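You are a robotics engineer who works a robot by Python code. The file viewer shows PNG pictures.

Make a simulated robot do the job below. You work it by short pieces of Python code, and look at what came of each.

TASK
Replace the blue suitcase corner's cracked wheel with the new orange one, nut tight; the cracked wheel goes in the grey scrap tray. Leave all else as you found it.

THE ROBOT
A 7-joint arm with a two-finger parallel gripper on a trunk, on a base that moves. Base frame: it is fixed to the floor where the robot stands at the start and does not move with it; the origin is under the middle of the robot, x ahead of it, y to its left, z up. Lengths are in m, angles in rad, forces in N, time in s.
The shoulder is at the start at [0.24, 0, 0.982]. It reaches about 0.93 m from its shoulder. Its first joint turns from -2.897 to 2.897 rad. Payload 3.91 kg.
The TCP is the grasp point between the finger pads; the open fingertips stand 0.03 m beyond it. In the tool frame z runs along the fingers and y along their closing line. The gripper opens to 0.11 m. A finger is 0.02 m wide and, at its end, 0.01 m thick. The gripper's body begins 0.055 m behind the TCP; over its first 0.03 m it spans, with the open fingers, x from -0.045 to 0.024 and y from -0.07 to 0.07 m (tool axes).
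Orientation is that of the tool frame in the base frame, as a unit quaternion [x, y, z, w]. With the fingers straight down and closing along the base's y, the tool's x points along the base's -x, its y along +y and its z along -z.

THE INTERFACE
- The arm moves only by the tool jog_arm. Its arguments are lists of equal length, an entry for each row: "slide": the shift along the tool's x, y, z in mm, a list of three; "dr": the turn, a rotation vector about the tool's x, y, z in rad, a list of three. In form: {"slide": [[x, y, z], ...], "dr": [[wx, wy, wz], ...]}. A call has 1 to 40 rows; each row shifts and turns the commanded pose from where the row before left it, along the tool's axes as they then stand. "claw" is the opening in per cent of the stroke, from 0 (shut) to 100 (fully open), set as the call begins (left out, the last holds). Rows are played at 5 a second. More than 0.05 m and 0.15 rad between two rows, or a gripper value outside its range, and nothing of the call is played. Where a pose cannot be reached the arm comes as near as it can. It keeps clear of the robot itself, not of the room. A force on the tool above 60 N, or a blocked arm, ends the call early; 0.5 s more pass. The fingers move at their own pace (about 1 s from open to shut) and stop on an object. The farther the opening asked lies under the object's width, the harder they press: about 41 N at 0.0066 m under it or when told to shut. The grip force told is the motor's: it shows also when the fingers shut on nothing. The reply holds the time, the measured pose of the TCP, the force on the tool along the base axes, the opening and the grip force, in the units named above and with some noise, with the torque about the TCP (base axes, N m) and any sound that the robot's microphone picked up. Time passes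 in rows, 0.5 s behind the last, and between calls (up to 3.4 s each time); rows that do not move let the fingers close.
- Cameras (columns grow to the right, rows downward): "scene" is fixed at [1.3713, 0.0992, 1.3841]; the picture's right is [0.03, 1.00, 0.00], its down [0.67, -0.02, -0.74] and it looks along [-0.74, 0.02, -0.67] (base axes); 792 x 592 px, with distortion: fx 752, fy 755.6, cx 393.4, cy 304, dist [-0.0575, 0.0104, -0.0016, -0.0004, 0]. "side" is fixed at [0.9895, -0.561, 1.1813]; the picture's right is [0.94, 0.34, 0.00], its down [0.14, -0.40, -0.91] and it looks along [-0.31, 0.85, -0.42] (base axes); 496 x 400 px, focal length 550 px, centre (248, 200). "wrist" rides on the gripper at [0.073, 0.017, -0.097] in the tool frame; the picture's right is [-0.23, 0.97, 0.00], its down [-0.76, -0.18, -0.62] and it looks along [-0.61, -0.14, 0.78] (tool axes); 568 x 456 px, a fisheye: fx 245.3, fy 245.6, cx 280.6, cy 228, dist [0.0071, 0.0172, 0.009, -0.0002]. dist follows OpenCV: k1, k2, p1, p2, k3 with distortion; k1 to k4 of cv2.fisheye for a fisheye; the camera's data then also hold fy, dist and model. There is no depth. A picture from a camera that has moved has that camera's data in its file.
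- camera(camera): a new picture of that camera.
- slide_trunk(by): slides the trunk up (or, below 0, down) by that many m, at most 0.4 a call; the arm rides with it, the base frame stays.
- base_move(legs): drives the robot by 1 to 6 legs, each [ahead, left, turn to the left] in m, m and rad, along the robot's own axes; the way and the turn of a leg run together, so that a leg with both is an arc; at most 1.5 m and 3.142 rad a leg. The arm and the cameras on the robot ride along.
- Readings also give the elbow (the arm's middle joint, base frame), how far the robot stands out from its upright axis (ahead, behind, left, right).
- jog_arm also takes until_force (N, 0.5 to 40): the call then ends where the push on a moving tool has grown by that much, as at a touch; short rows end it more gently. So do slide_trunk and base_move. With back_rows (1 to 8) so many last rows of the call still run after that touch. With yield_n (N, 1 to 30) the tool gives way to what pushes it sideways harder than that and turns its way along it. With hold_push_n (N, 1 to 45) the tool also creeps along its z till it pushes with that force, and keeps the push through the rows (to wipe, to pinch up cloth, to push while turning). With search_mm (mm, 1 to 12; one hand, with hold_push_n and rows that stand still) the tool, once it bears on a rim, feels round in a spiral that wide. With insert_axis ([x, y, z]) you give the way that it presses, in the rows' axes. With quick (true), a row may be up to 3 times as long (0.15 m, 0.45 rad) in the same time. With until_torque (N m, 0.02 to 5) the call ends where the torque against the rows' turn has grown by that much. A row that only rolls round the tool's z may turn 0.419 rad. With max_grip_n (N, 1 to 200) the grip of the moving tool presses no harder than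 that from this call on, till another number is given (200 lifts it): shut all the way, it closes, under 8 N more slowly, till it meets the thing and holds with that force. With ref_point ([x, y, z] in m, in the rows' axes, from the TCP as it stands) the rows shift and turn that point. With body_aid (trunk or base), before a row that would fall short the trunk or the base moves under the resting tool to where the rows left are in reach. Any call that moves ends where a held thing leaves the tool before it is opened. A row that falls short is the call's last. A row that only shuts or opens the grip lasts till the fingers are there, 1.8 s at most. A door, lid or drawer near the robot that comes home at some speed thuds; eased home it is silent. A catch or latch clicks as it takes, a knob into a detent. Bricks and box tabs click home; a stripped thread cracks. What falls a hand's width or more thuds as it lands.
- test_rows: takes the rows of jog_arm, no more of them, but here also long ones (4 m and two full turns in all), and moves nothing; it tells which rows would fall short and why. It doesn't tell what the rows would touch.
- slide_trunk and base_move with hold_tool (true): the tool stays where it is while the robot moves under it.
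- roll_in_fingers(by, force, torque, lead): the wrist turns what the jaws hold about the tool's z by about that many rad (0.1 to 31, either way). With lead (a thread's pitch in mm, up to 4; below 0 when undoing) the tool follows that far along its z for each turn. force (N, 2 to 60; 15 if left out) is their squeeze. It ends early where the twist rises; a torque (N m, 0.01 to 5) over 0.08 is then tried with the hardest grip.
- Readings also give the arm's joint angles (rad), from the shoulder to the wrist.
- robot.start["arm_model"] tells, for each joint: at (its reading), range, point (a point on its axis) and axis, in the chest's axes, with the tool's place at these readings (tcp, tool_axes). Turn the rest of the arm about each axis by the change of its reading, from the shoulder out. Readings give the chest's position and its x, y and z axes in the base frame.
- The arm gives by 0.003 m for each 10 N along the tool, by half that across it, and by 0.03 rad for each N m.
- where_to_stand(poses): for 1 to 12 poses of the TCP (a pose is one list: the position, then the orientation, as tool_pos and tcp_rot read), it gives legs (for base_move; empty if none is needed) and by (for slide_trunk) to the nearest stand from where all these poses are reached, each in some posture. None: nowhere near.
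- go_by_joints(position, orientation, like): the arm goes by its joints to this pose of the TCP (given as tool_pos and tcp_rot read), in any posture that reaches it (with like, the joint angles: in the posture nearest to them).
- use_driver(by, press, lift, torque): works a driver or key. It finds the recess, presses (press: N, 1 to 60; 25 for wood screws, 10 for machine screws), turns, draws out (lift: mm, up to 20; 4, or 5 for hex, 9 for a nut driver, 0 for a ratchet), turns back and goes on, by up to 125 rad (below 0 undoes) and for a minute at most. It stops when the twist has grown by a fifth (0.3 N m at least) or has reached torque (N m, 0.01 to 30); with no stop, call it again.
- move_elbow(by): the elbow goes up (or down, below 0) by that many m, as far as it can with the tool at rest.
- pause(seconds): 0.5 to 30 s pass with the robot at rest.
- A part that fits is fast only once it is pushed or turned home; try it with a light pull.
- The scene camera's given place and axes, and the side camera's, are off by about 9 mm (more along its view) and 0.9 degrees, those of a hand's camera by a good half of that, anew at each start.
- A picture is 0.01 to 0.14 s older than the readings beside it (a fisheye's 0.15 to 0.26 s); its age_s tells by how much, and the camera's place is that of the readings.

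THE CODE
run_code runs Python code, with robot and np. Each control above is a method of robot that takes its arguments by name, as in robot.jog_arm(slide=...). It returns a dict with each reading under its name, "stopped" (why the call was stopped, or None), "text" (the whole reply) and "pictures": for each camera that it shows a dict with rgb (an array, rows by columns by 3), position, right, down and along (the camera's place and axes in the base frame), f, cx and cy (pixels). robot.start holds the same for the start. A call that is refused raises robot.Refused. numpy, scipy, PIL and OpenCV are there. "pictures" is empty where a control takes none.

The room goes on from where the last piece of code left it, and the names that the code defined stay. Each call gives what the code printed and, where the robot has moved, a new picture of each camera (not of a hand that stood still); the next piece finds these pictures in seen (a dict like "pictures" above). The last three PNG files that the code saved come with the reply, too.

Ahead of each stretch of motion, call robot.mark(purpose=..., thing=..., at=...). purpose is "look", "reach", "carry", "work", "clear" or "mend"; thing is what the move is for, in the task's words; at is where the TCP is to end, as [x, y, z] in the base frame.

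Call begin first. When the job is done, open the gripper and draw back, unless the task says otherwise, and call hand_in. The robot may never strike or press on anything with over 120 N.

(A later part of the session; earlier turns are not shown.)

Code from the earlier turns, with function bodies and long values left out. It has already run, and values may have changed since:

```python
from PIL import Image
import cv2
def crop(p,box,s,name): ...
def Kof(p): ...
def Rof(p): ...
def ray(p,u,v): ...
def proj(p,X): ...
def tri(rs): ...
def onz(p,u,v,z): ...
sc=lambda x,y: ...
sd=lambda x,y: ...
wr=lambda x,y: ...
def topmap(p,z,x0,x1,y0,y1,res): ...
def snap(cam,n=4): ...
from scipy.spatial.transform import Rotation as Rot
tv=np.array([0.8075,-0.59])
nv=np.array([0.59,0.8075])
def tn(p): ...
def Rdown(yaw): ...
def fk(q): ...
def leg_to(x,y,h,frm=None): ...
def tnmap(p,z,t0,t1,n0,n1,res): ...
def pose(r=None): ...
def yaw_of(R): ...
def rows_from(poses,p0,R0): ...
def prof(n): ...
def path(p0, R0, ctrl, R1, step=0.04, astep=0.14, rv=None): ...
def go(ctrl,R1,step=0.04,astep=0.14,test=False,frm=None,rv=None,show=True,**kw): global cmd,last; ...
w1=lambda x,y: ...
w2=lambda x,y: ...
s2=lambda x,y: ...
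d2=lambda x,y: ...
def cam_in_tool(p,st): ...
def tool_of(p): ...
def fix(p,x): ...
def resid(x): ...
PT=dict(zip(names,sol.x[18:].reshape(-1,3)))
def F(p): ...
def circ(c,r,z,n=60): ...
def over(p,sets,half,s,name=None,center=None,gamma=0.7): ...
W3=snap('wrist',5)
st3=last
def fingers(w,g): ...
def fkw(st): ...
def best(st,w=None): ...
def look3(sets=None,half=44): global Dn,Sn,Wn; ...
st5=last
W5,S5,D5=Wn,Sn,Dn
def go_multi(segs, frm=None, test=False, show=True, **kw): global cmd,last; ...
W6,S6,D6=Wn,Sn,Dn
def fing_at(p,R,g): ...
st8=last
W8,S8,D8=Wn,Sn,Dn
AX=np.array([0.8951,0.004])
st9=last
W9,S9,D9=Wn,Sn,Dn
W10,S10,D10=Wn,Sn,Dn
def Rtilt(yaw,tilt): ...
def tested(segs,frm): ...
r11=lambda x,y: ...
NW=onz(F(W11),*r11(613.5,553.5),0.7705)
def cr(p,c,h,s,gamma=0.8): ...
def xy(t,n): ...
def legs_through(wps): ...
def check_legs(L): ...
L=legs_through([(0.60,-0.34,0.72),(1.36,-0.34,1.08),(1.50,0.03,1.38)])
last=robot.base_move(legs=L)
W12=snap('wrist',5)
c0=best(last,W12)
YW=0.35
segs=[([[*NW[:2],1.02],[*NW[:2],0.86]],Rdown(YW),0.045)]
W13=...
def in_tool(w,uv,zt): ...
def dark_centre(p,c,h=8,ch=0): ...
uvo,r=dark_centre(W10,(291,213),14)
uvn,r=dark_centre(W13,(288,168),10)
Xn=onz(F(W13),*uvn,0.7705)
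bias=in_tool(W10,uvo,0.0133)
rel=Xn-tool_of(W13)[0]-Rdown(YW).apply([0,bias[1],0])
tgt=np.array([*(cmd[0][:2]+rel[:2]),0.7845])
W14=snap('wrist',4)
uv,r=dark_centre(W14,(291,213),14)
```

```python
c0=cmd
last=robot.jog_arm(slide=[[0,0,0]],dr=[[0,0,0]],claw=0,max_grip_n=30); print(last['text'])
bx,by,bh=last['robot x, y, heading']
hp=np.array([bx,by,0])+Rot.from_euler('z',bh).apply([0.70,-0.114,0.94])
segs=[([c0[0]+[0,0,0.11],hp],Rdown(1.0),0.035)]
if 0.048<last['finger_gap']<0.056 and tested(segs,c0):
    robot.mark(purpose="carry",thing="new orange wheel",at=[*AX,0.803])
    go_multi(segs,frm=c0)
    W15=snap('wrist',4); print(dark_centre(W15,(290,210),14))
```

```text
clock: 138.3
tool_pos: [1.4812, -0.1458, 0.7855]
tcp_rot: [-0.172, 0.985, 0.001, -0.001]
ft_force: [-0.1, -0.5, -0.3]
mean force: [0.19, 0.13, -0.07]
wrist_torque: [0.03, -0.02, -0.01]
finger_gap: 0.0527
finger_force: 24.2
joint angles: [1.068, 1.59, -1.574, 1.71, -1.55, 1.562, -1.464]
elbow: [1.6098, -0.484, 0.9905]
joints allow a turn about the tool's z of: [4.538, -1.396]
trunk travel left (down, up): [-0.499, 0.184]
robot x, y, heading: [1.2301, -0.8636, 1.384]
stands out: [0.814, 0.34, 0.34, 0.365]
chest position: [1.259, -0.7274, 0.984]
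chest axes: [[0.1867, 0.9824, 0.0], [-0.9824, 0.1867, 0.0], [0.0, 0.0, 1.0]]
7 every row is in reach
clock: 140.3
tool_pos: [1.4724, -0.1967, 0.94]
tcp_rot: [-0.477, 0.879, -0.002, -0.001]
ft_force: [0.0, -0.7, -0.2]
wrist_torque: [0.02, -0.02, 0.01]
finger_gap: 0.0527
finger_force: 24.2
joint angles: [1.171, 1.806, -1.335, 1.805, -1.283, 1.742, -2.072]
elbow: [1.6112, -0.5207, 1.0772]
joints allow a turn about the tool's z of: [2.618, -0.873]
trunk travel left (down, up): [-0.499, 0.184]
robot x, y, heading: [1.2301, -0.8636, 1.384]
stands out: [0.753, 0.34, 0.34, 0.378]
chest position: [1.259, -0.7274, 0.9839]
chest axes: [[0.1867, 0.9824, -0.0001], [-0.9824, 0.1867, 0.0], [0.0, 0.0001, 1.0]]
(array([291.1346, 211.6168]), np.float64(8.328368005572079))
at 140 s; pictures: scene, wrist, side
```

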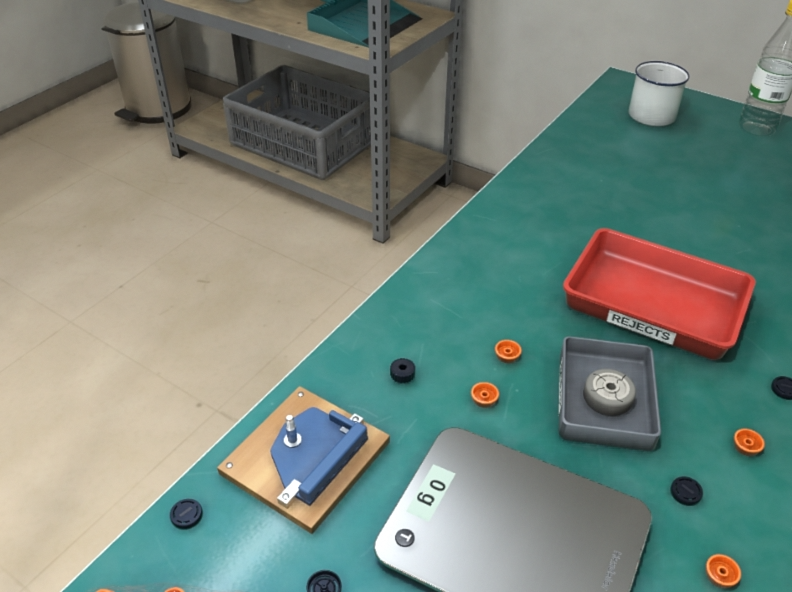

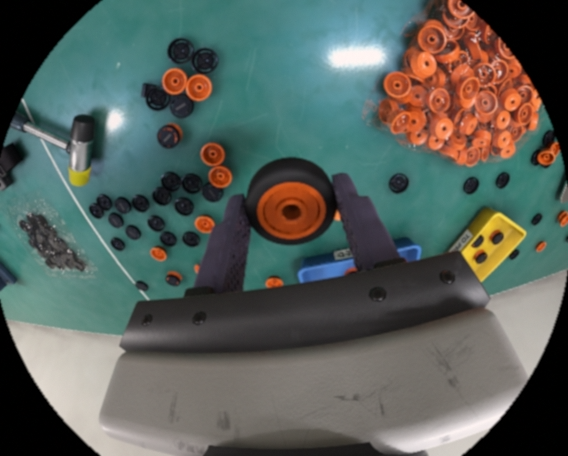

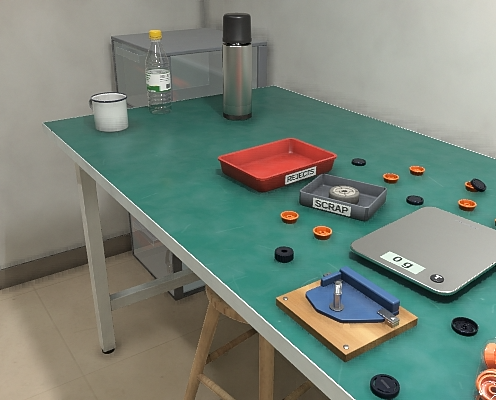

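```python
L=legs_through([(1.36,-0.34,1.10),(0.60,-0.34,0.72),(0.31,-0.05,0.487)]); print(L,check_legs(L))
last=robot.base_move(legs=L); print(last['text'])
look3(); print(dark_centre(Wn,(291,211),14))
```

```text
[[-0.31032866609036325, 0.2466249463418266, -0.2839999999999998], [-0.02277909664543016, 0.7643123584434665, -0.3800000000000001], [0.17847515294577496, 0.37031883707281765, -0.23299999999999998]] (np.float64(0.3829414412725435), array([ 0.31, -0.05]), 0.4869999999999969)
clock: 152.0
tool_pos: [0.9094, 0.0021, 0.9404]
tcp_rot: [-0.045, 0.999, -0.002, -0.001]
ft_force: [0.4, -0.4, 0.6]
wrist_torque: [-0.02, 0.0, 0.01]
finger_gap: 0.0527
finger_force: 24.1
joint angles: [1.173, 1.806, -1.335, 1.805, -1.283, 1.742, -2.07]
elbow: [0.7357, -0.3087, 1.0762]
trunk travel left (down, up): [-0.499, 0.184]
robot x, y, heading: [0.2359, -0.2177, 0.48]
stands out: [0.753, 0.34, 0.34, 0.379]
chest position: [0.3596, -0.1567, 0.9836]
chest axes: [[0.8891, 0.4577, -0.0002], [-0.4577, 0.8891, 0.0002], [0.0003, -0.0001, 1.0]]
best [0.9094 0.001  0.9406]
(array([290.706, 211.52 ]), np.float64(8.405347937883754))
at 152 s; pictures: scene, wrist, side
```

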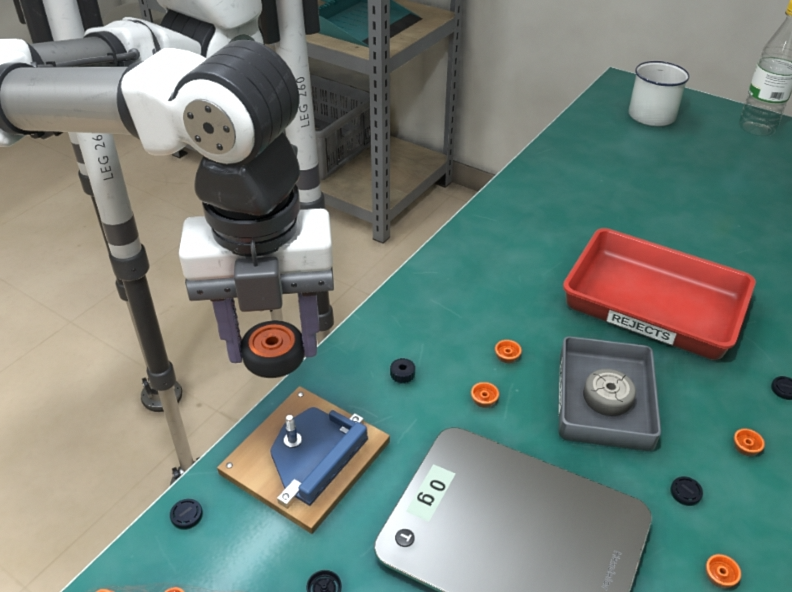

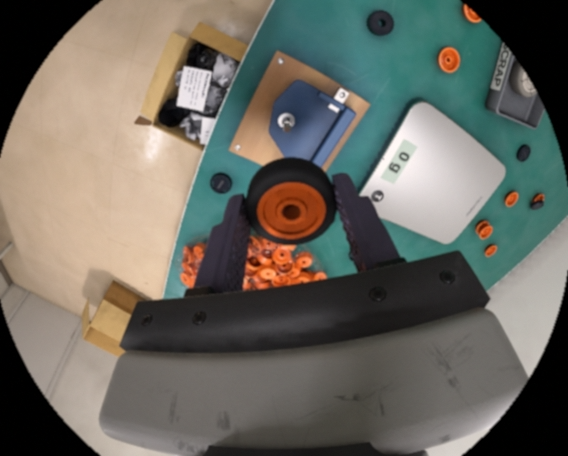

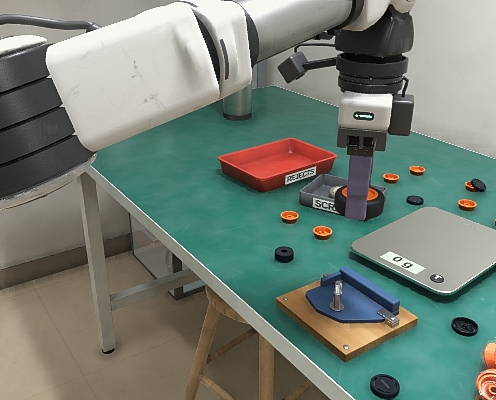

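```python
W16,S16,D16=Wn,Sn,Dn; st16=last
def bright_centre(p,c,h=4):
    x0,y0=int(round(c[0]))-h,int(round(c[1]))-h
    g=p['rgb'][y0:y0+2*h+1,x0:x0+2*h+1,2].astype(float); w=np.clip(g-(np.median(g)+g.max())/2,0,None)
    ys,xs=np.mgrid[0:2*h+1,0:2*h+1]; return np.array([x0+(w*xs).sum()/w.sum(),y0+(w*ys).sum()/w.sum()])
def board_off(w):
    out=[]
    for k in ('screw1','screw2'):
        uv=bright_centre(w,proj(F(w),PT[k])[0],5); out.append(onz(F(w),*uv,PT[k][2])-PT[k])
    return np.array(out)
for w,s in ((W9,st9),(W8,st8),(W5,st5),(W3,st3),(W16,st16)):
    o=board_off(w); print(o[:,:2].ravel(),'tool by vision',tool_of(w)[0]-o.mean(0),'best',best(s,w)[0])
t=best(last,Wn)[0]
over(Wn,[np.array(list(PT.values()))[:7]],80,6,'a.png')
over(Sn,[circ(t,.0195,t[2]-.014),circ(t,.0055,t[2]-.014,16)],44,10,'b.png');
```

```text
[ 0.0002 -0.0036 -0.0002 -0.0009] tool by vision [0.8944 0.0069 0.8028] best [0.8944 0.0044 0.8027]
[-0.0035 -0.003  -0.0004 -0.0023] tool by vision [0.896  0.0072 0.8308] best [0.8947 0.0053 0.831 ]
[ 0.0011 -0.0004  0.0002 -0.0011] tool by vision [0.8953 0.004  0.8341] best [0.8957 0.0037 0.834 ]
[ 0.0001  0.0003 -0.0012  0.0004] tool by vision [0.895  0.0058 0.822 ] best [0.8952 0.0049 0.8217]
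[ 0.0017 -0.0024  0.001  -0.0032] tool by vision [0.9082 0.0023 0.9412] best [0.9094 0.001  0.9406]
at 152 s; pictures: a.png, b.png
```

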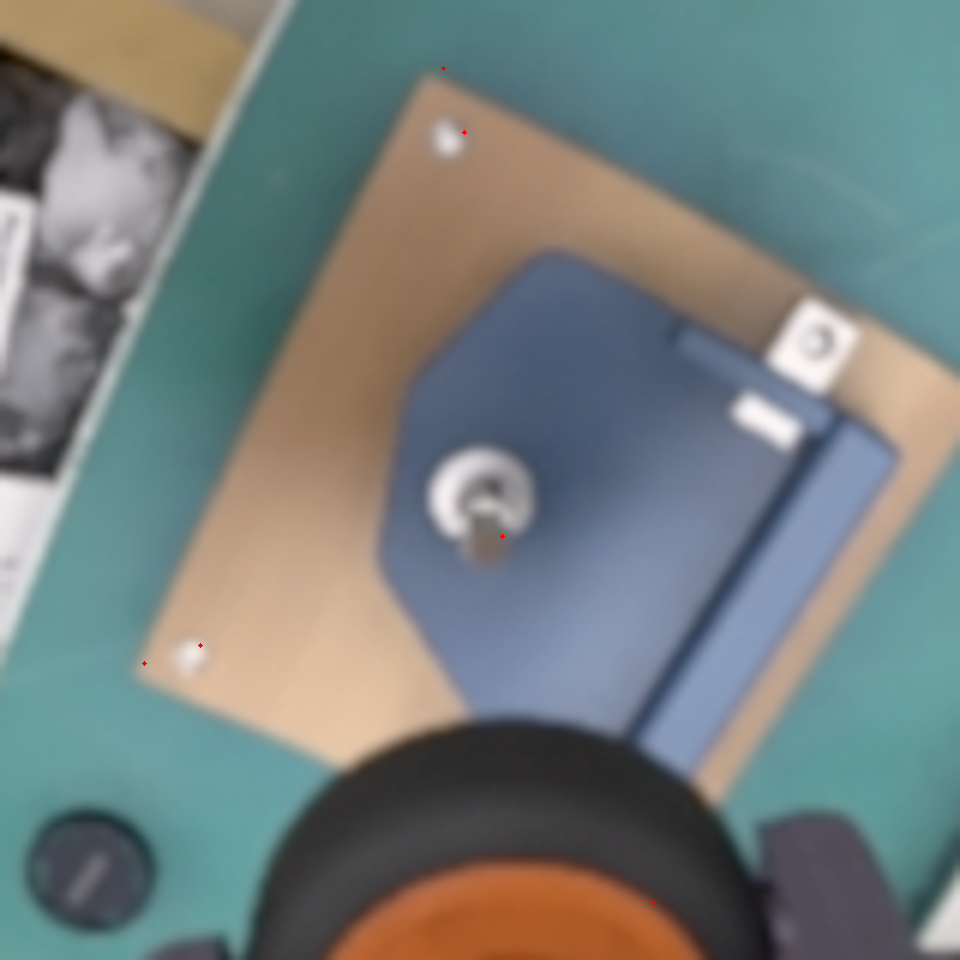

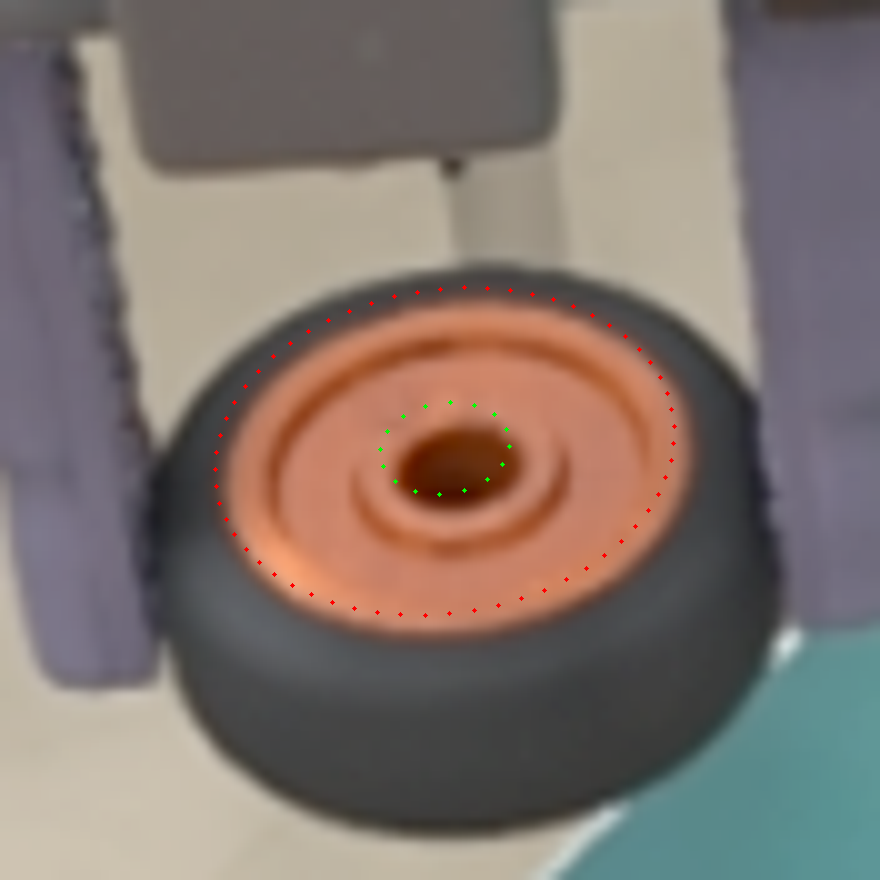

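```python
A2=np.array([0.8948,0.0042])
go([[*A2,0.89],[*A2,0.845]],Rdown(0.05),frm=best(st16,W16),step=0.025)
A0=PT['nut'][:2]
look3([circ(A0,.0195,.831),circ(A0,.0055,.831,16),circ(A0,.027,.826),circ(A0,.008,.767,20)])
print(board_off(Wn), tool_of(Wn)[0])
```

```text
clock: 153.3
tool_pos: [0.895, 0.0057, 0.8441]
tcp_rot: [-0.024, 1.0, 0.002, 0.0]
ft_force: [0.3, 0.7, -0.9]
wrist_torque: [-0.02, -0.02, -0.01]
finger_gap: 0.0527
finger_force: 24.0
joint angles: [1.199, 1.691, -1.482, 1.937, -1.424, 1.607, -1.967]
elbow: [0.7383, -0.3203, 1.0283]
joints allow a turn about the tool's z of: [5.061, -1.047]
trunk travel left (down, up): [-0.499, 0.184]
robot x, y, heading: [0.2359, -0.2174, 0.48]
stands out: [0.741, 0.34, 0.34, 0.39]
chest position: [0.3595, -0.1563, 0.9836]
chest axes: [[0.8891, 0.4577, -0.0001], [-0.4577, 0.8891, 0.0], [0.0001, 0.0001, 1.0]]
best [0.8944 0.0058 0.844 ]
[[-0.0008  0.0007  0.    ]
 [-0.0008 -0.0008  0.    ]] [0.8936 0.0056 0.8438]
at 153 s; pictures: scene, wrist, side, a.png, b.png, c.png
```

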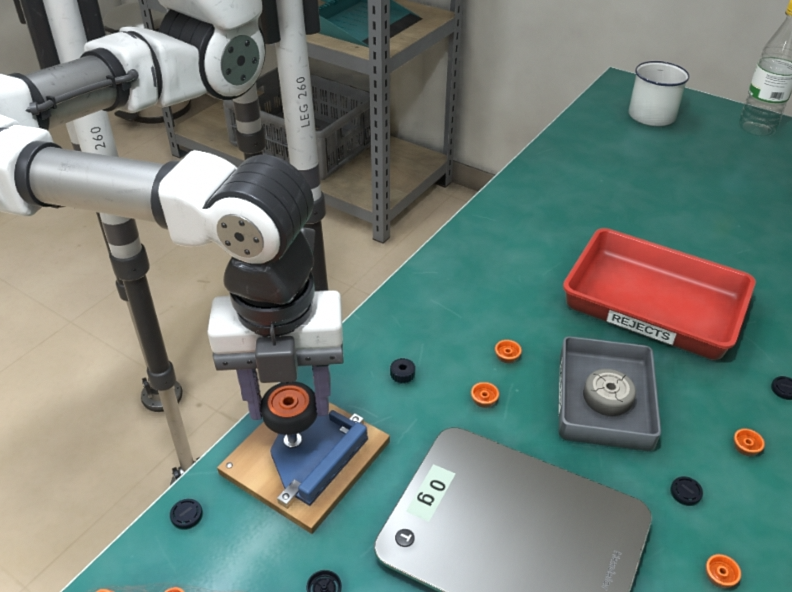

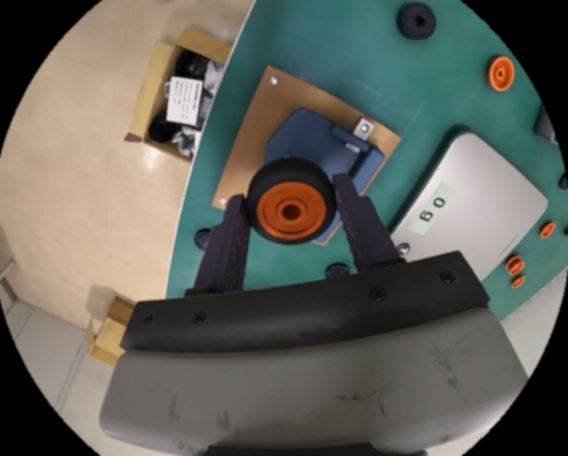

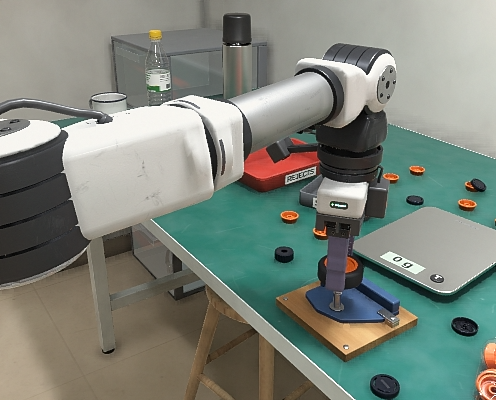

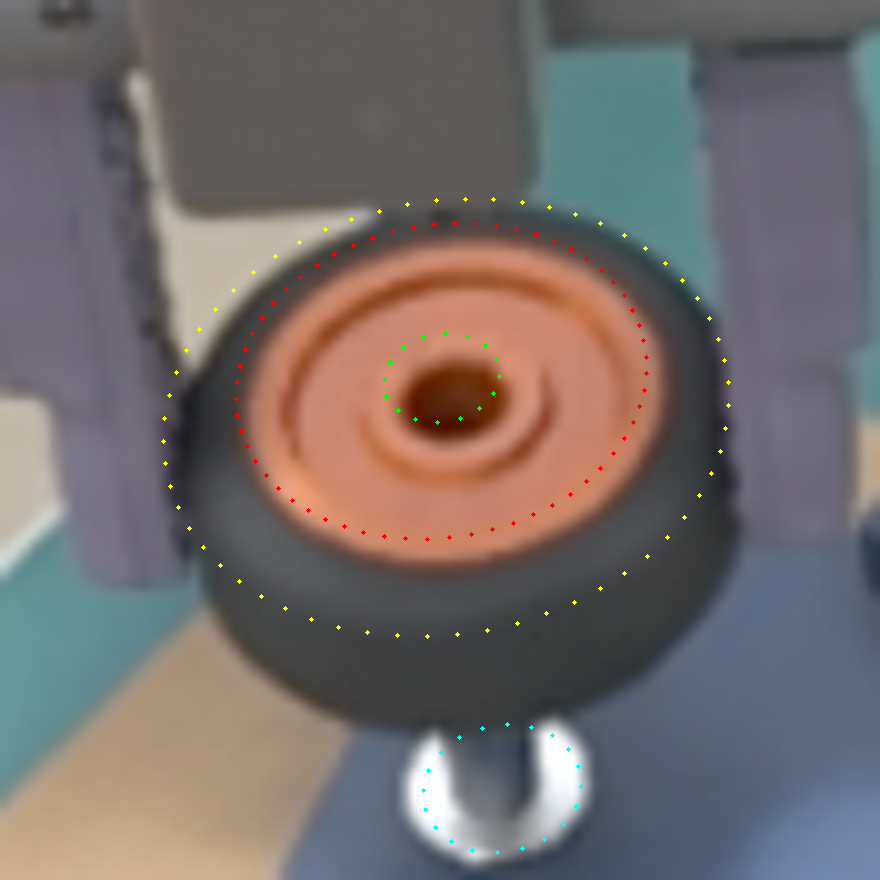

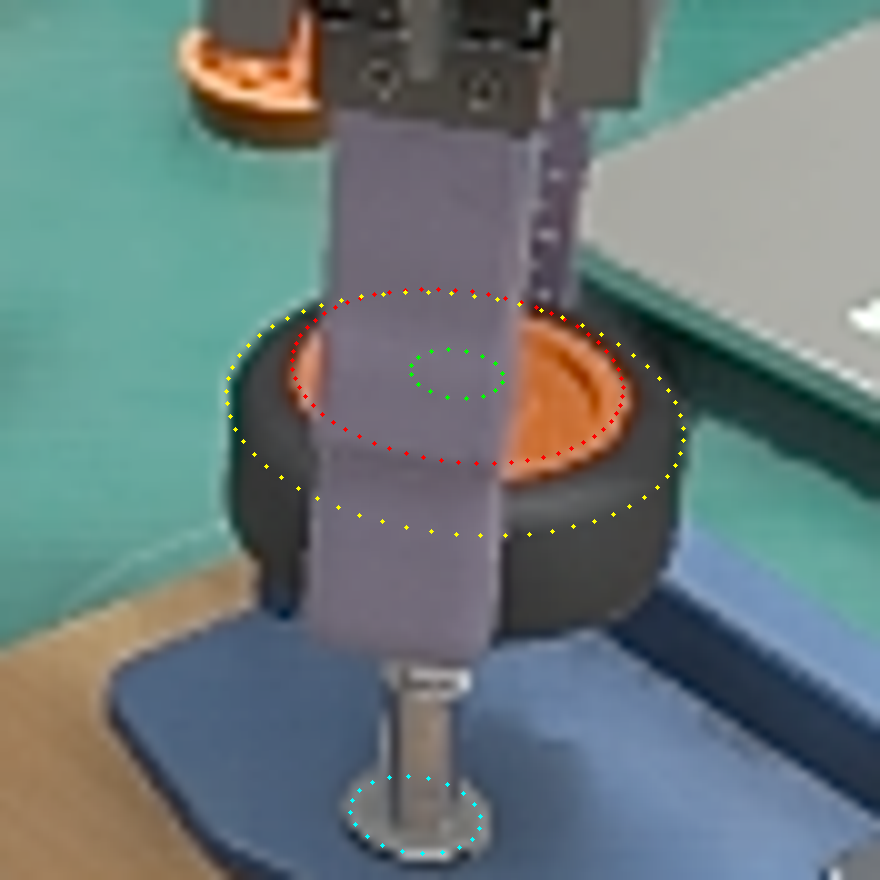

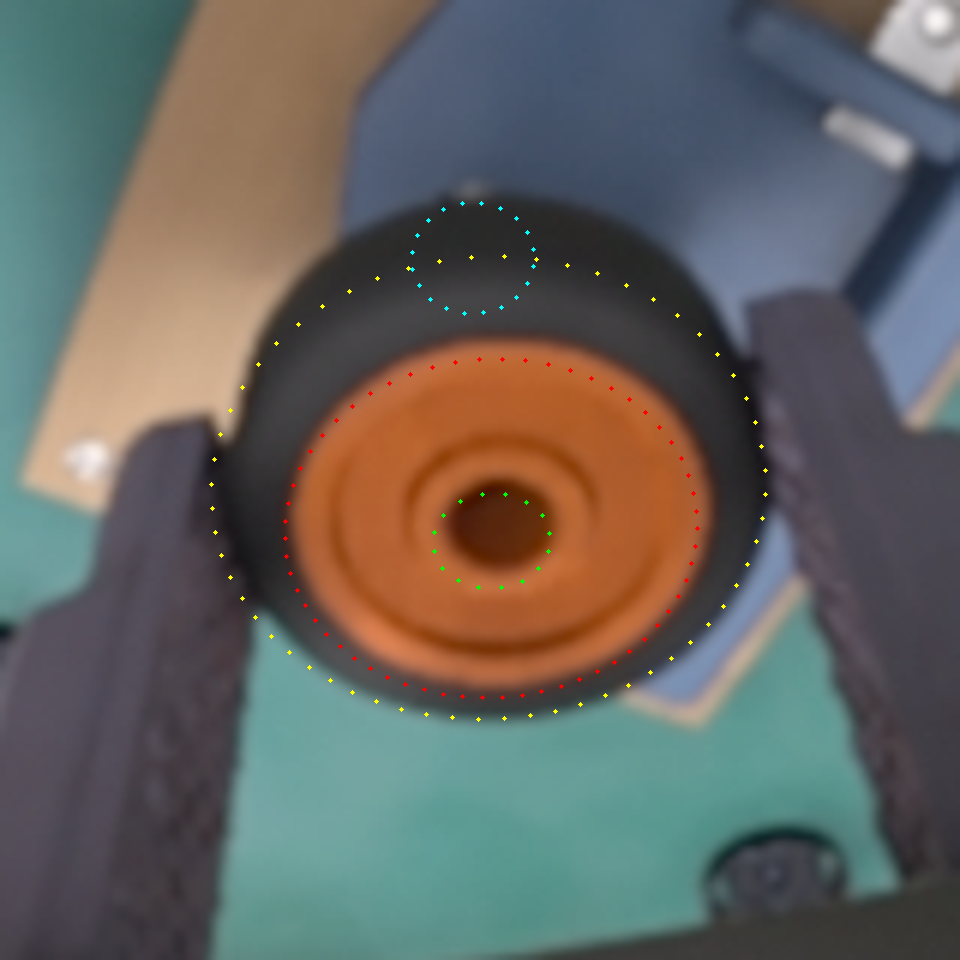

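```python
st17=last
A3=cmd[0][:2]+[0,-0.0015]
robot.mark(purpose="carry",thing="new orange wheel",at=[*AX,0.803])
go_multi([([*A3,0.843],Rdown(0.05),0.004),([*A3,0.798],Rdown(0.05),0.003)],frm=cmd,until_force=6)
look3([circ(A0,.0195,.788),circ(A0,.004,.8028,16)])
```

```text
clock: 157.3
tool_pos: [0.8938, 0.0042, 0.8041]
tcp_rot: [-0.025, 1.0, 0.002, 0.0]
ft_force: [-1.4, 0.2, 0.1]
wrist_torque: [0.0, 0.01, 0.03]
finger_gap: 0.0527
finger_force: 23.9
joint angles: [1.204, 1.644, -1.553, 1.953, -1.494, 1.557, -1.965]
elbow: [0.7385, -0.3225, 1.0094]
joints allow a turn about the tool's z of: [5.061, -1.047]
trunk travel left (down, up): [-0.499, 0.184]
robot x, y, heading: [0.236, -0.2174, 0.48]
stands out: [0.74, 0.34, 0.34, 0.392]
chest position: [0.3594, -0.1564, 0.9836]
chest axes: [[0.8891, 0.4576, 0.0], [-0.4576, 0.8891, 0.0], [0.0, 0.0, 1.0]]
stopped in row 17: the force on the tool changed by as much as was asked; the commanded pose now lies on the row's line, as far along as the tool got
best [0.8941 0.0038 0.8046]
at 157 s; pictures: scene, wrist, side, a.png, b.png, c.png
```

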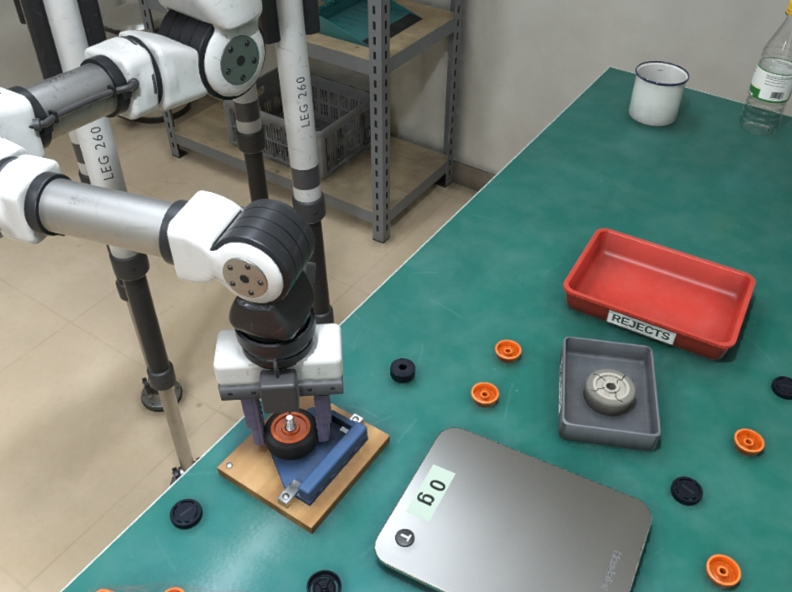

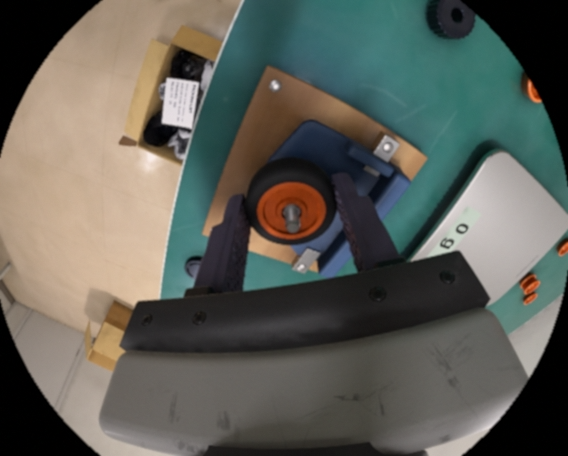

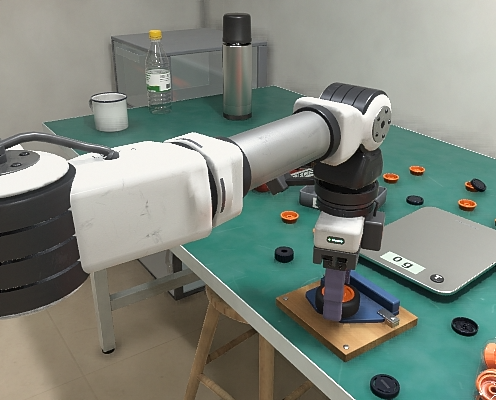

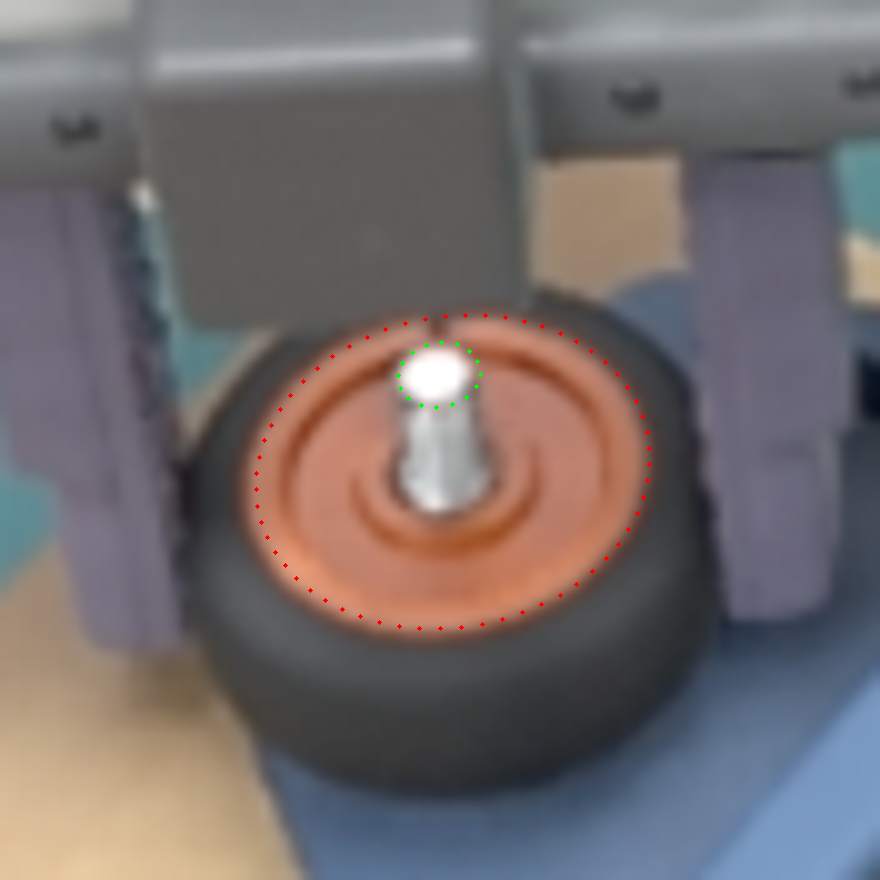

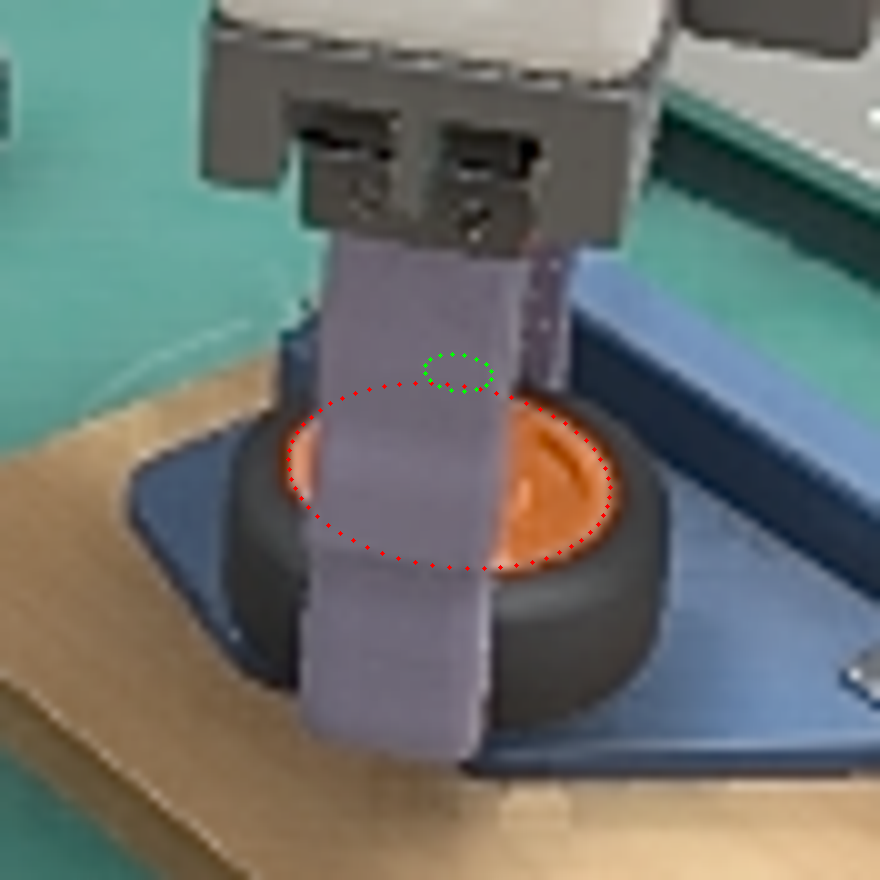

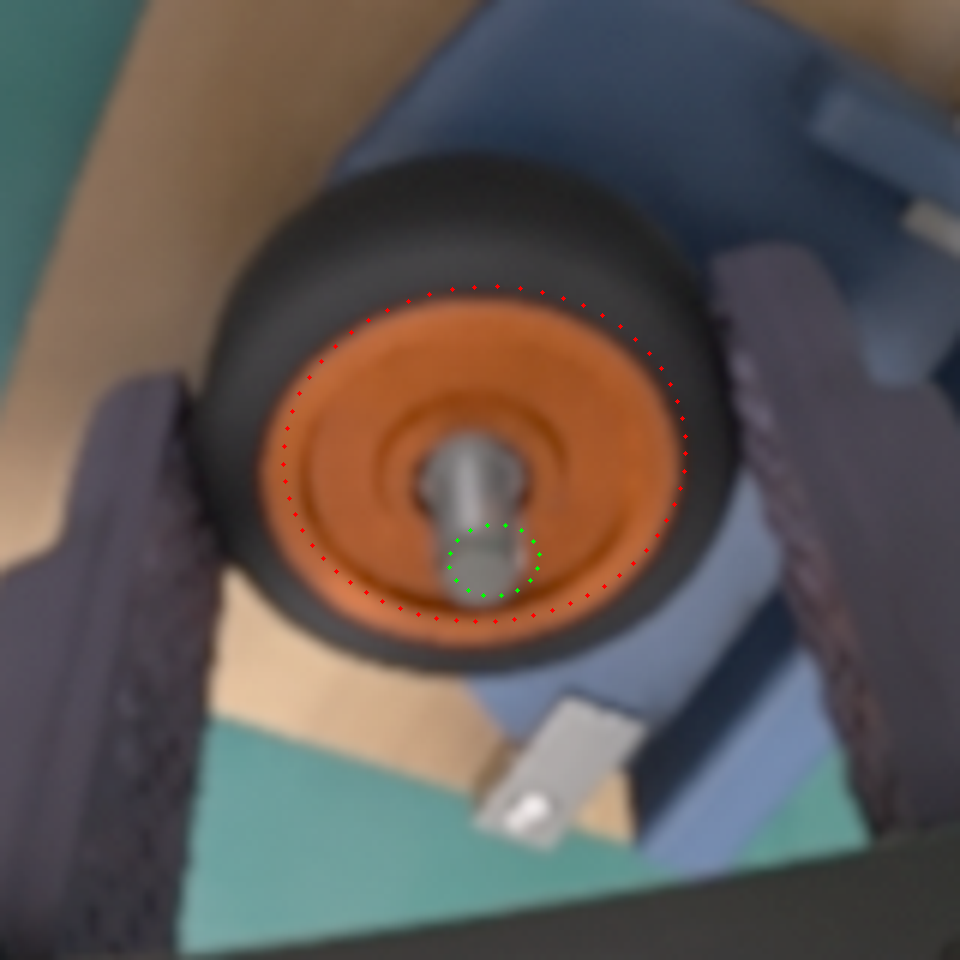

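```python
st18=last; W18,S18,D18=Wn,Sn,Dn
c0=(np.array([0.8941,0.004,0.8043]),Rdown(0.05))
robot.mark(purpose="clear",thing="new orange wheel",at=[*AX,0.85])
last=robot.jog_arm(slide=[[0,0,0]],dr=[[0,0,0]],claw=59)
NP=np.array([0.7934,0.1202])
ps=path(*c0,[[0.8941,0.004,0.90],[*NP,0.90],[*NP,0.81]],Rdown(0.2),0.035)
k=next(i for i,(p,R) in enumerate(ps) if p[2]>0.835)+1; print(k,len(ps),[p for p,R in ps[:k]])
sl,dr=rows_from(ps,*c0)
robot.jog_arm(slide=sl[:k],dr=dr[:k])
robot.mark(purpose="reach",thing="nut",at=[*NP,0.781])
last=robot.jog_arm(slide=sl[k:],dr=dr[k:],claw=40); cmd=ps[-1]; print(last['text'])
look3([circ(NP,.014,.7605),circ(NP,.0045,.7605,16)])
```

```text
2 9 [array([0.8936, 0.0046, 0.8156]), array([0.8888, 0.0101, 0.8385])]
clock: 160.6
tool_pos: [0.7924, 0.1193, 0.8103]
tcp_rot: [-0.099, 0.995, 0.002, -0.001]
ft_force: [0.0, 0.3, -0.3]
wrist_torque: [-0.02, 0.02, 0.01]
finger_gap: 0.0451
finger_force: 0.0
joint angles: [0.949, 1.688, -1.552, 2.112, -1.459, 1.525, -1.705]
elbow: [0.7824, -0.2411, 1.0275]
joints allow a turn about the tool's z of: [4.712, -1.222]
trunk travel left (down, up): [-0.499, 0.184]
robot x, y, heading: [0.2359, -0.2174, 0.48]
stands out: [0.7, 0.34, 0.34, 0.34]
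chest position: [0.3595, -0.1564, 0.9836]
chest axes: [[0.8891, 0.4577, -0.0001], [-0.4577, 0.8891, 0.0], [0.0, 0.0, 1.0]]
best [0.7929 0.1188 0.8099]
at 161 s; pictures: scene, wrist, side, a.png, b.png, c.png
```

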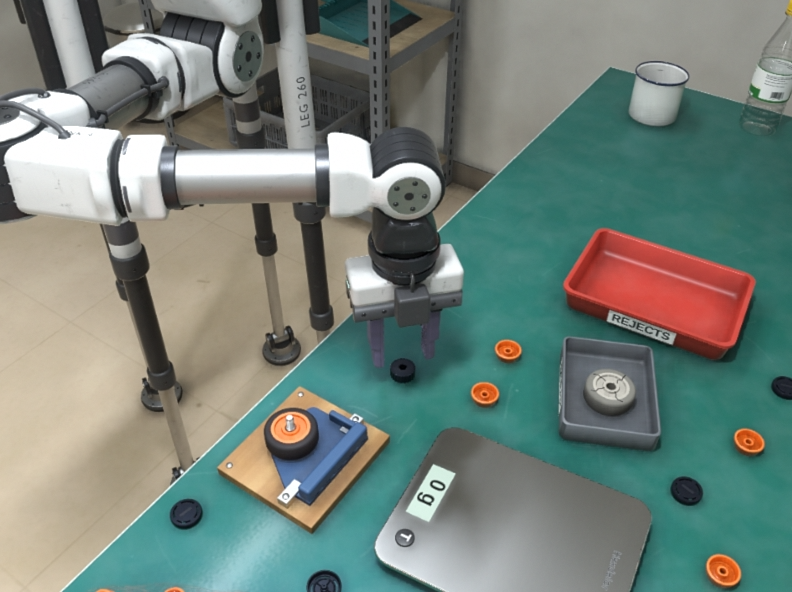

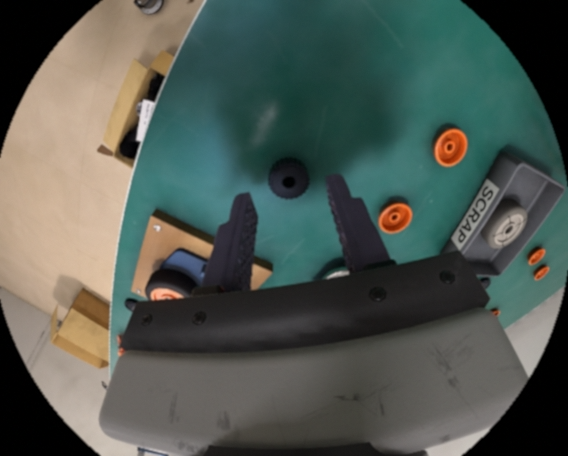

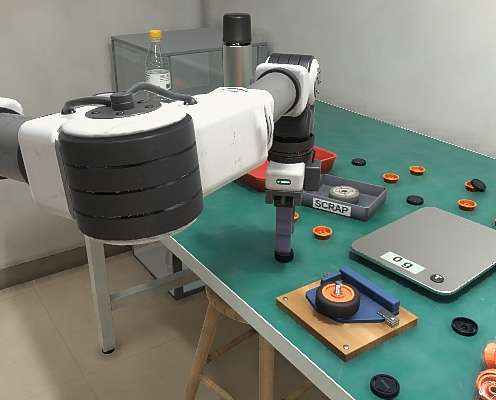

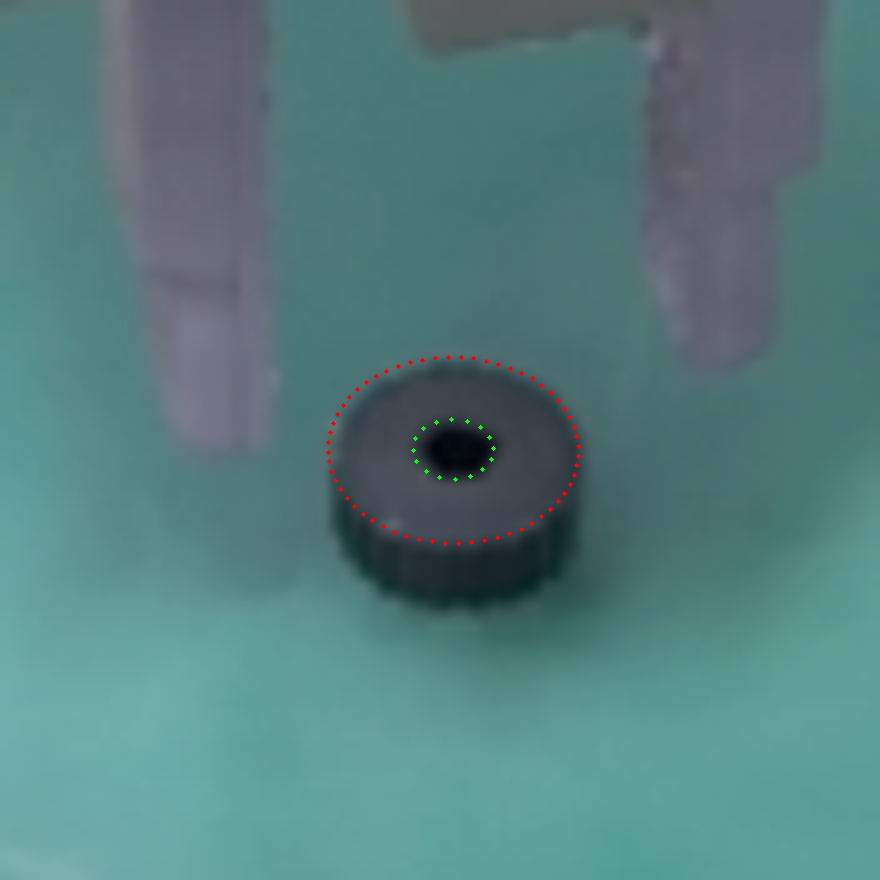

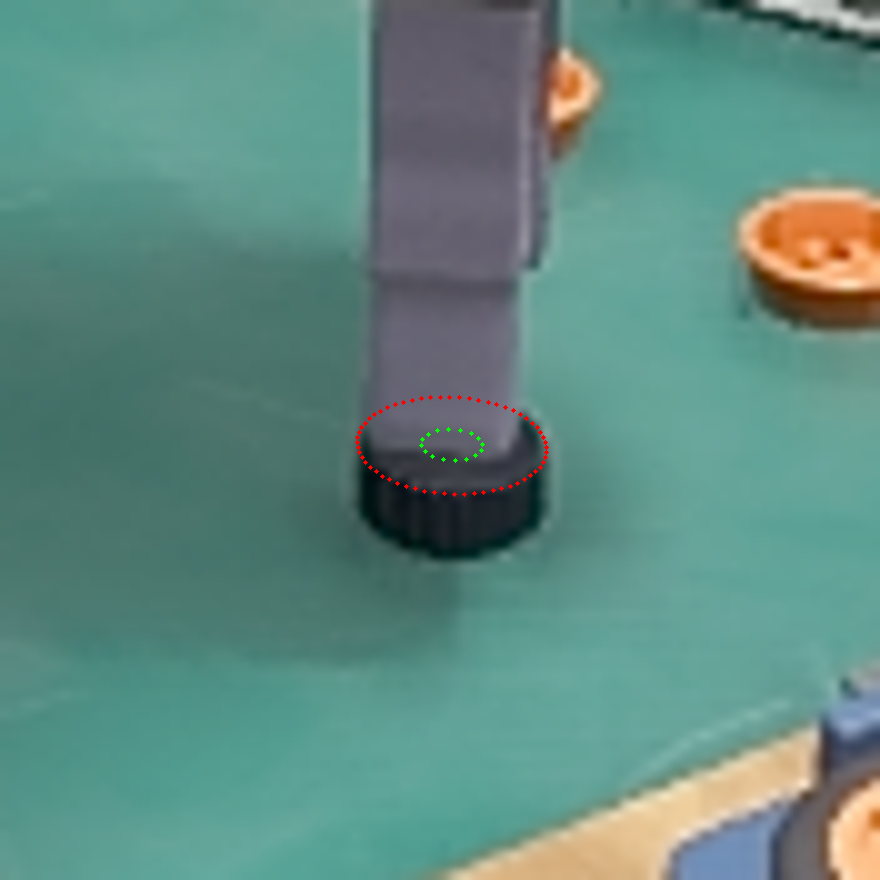

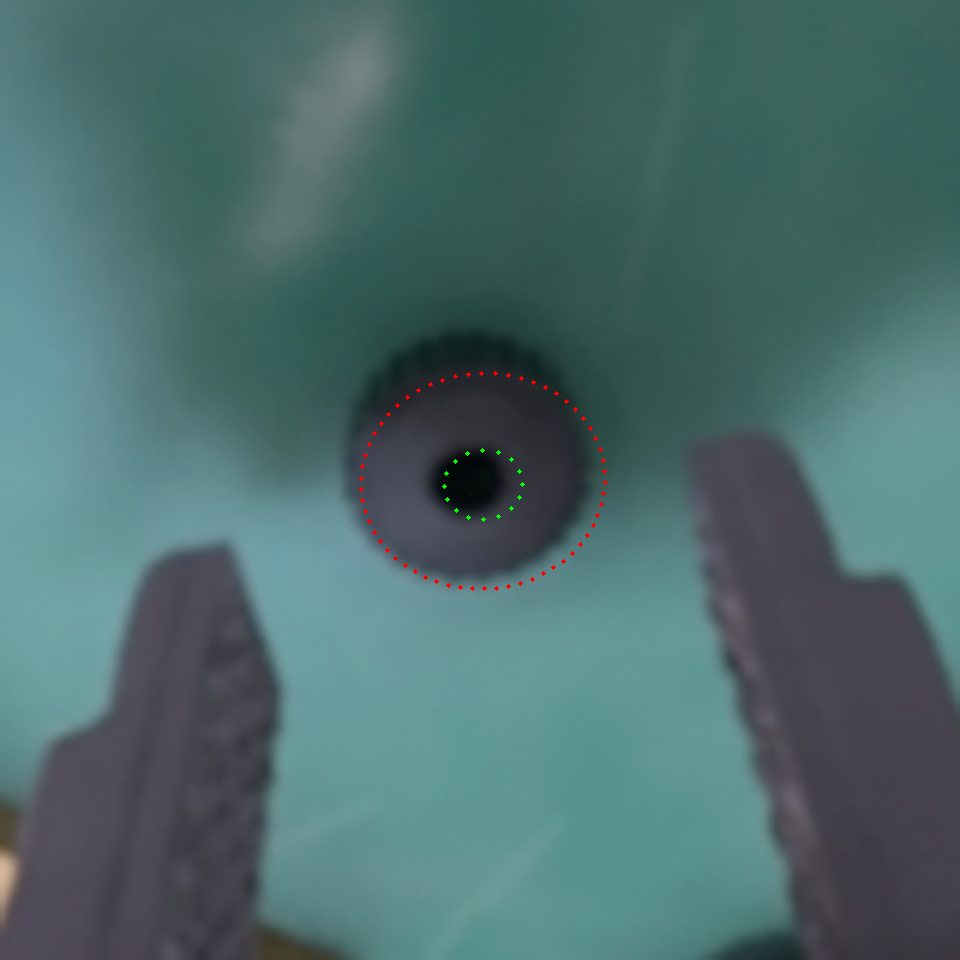

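```python
uv,r=dark_centre(Wn,(288,182),9,2); zt=best(last,Wn)[0][2]-0.7605; off=in_tool(Wn,uv,zt); print(uv,r,off)
uv6,r=dark_centre(W6,(290.5,207),10,2); print('held before',uv6,in_tool(W6,uv6,0.0203))
d=Rdown(0.2).apply([off[0],off[1]-0.0005,0]); print(d)
tgt=np.array([*(cmd[0][:2]+np.clip(d[:2],-.002,.002)),0.7808])
go([[*tgt[:2],0.80],tgt],Rdown(0.2),frm=cmd,step=0.012)
last=robot.jog_arm(slide=[[0,0,0]],dr=[[0,0,0]],claw=0,max_grip_n=30); print(last['text'])
W19=snap('wrist',4); uv,r=dark_centre(W19,(290.5,207),10,2); print(uv,r,in_tool(W19,uv,0.0203))
```

```text
[288.8944 181.3196] 6.324367686637293 [0.0003 0.0009 0.0494]
held before [290.2762 207.5394] [-0.0018  0.0002  0.0203]
[-0.0004  0.0003  0.    ]
clock: 161.7
tool_pos: [0.7943, 0.1218, 0.7801]
tcp_rot: [-0.099, 0.995, 0.002, -0.001]
ft_force: [0.3, -1.0, 0.0]
wrist_torque: [0.03, 0.01, 0.0]
finger_gap: 0.0451
finger_force: 0.0
joint angles: [0.942, 1.655, -1.613, 2.11, -1.518, 1.489, -1.702]
elbow: [0.7827, -0.2379, 1.0093]
joints allow a turn about the tool's z of: [4.712, -1.222]
trunk travel left (down, up): [-0.499, 0.184]
robot x, y, heading: [0.2359, -0.2174, 0.48]
stands out: [0.702, 0.34, 0.34, 0.34]
chest position: [0.3595, -0.1563, 0.9836]
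chest axes: [[0.8891, 0.4577, -0.0001], [-0.4577, 0.8891, 0.0], [0.0001, 0.0, 1.0]]
clock: 163.1
tool_pos: [0.7943, 0.1218, 0.7804]
tcp_rot: [-0.099, 0.995, 0.002, -0.001]
ft_force: [0.1, 0.3, 0.3]
mean force: [-0.24, -0.03, 0.01]
wrist_torque: [0.01, -0.01, 0.01]
finger_gap: 0.0255
finger_force: 27.0
joint angles: [0.942, 1.656, -1.611, 2.11, -1.517, 1.489, -1.702]
elbow: [0.7827, -0.2379, 1.0093]
joints allow a turn about the tool's z of: [4.712, -1.222]
trunk travel left (down, up): [-0.499, 0.184]
robot x, y, heading: [0.2359, -0.2174, 0.48]
stands out: [0.701, 0.34, 0.34, 0.34]
chest position: [0.3594, -0.1564, 0.9836]
chest axes: [[0.8891, 0.4577, 0.0], [-0.4577, 0.8891, 0.0], [0.0, 0.0, 1.0]]
[289.9223 205.2831] 7.509035369624753 [-0.0002  0.0003  0.0203]
at 163 s; pictures: scene, wrist, side
```

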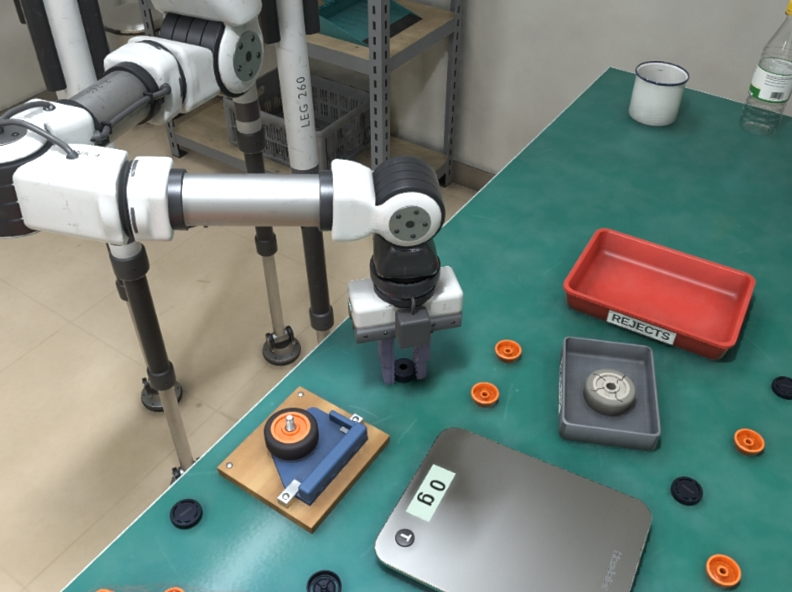

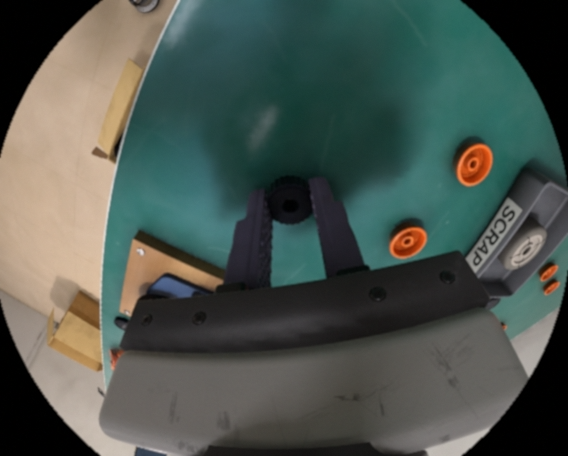

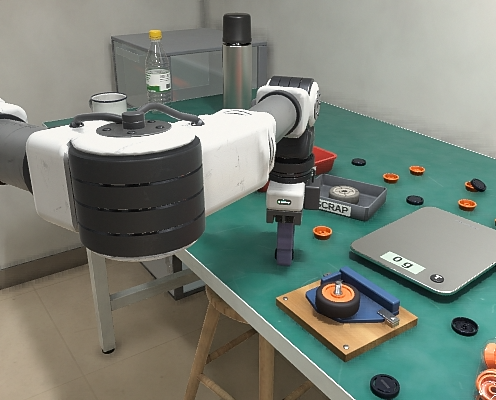

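```python
A4=np.array([0.8945,0.0038])
robot.mark(purpose="carry",thing="nut",at=[*A4,0.83])
go([[*cmd[0][:2],0.885],[*A4,0.895],[*A4,0.842]],Rdown(0.2),frm=cmd,step=0.03)
z=best(last)[0][2]
look3([circ(A0,.014,z-.0205),circ(A0,.0045,z-.0205,16),circ(A0,.014,z-.0325),circ(A0,.005,.789,16)],half=28)
print(board_off(Wn),tool_of(Wn)[0])
```

```text
clock: 165.6
tool_pos: [0.8951, 0.0047, 0.8421]
tcp_rot: [-0.099, 0.995, 0.002, -0.001]
ft_force: [-0.3, -0.8, 0.6]
wrist_torque: [0.02, -0.05, 0.02]
finger_gap: 0.0255
finger_force: 26.8
joint angles: [1.203, 1.689, -1.487, 1.939, -1.426, 1.604, -2.122]
elbow: [0.7376, -0.3209, 1.0322]
joints allow a turn about the tool's z of: [5.236, -0.873]
trunk travel left (down, up): [-0.499, 0.184]
robot x, y, heading: [0.2359, -0.2174, 0.48]
stands out: [0.741, 0.34, 0.34, 0.39]
chest position: [0.3594, -0.1564, 0.9836]
chest axes: [[0.8891, 0.4577, 0.0], [-0.4577, 0.8891, 0.0], [0.0, 0.0, 1.0]]
best [0.8947 0.0041 0.842 ]
[[ 0.0003 -0.0007  0.    ]
 [-0.0001 -0.0015  0.    ]] [0.8946 0.0034 0.8423]
at 166 s; pictures: scene, wrist, side, a.png, b.png, c.png
```

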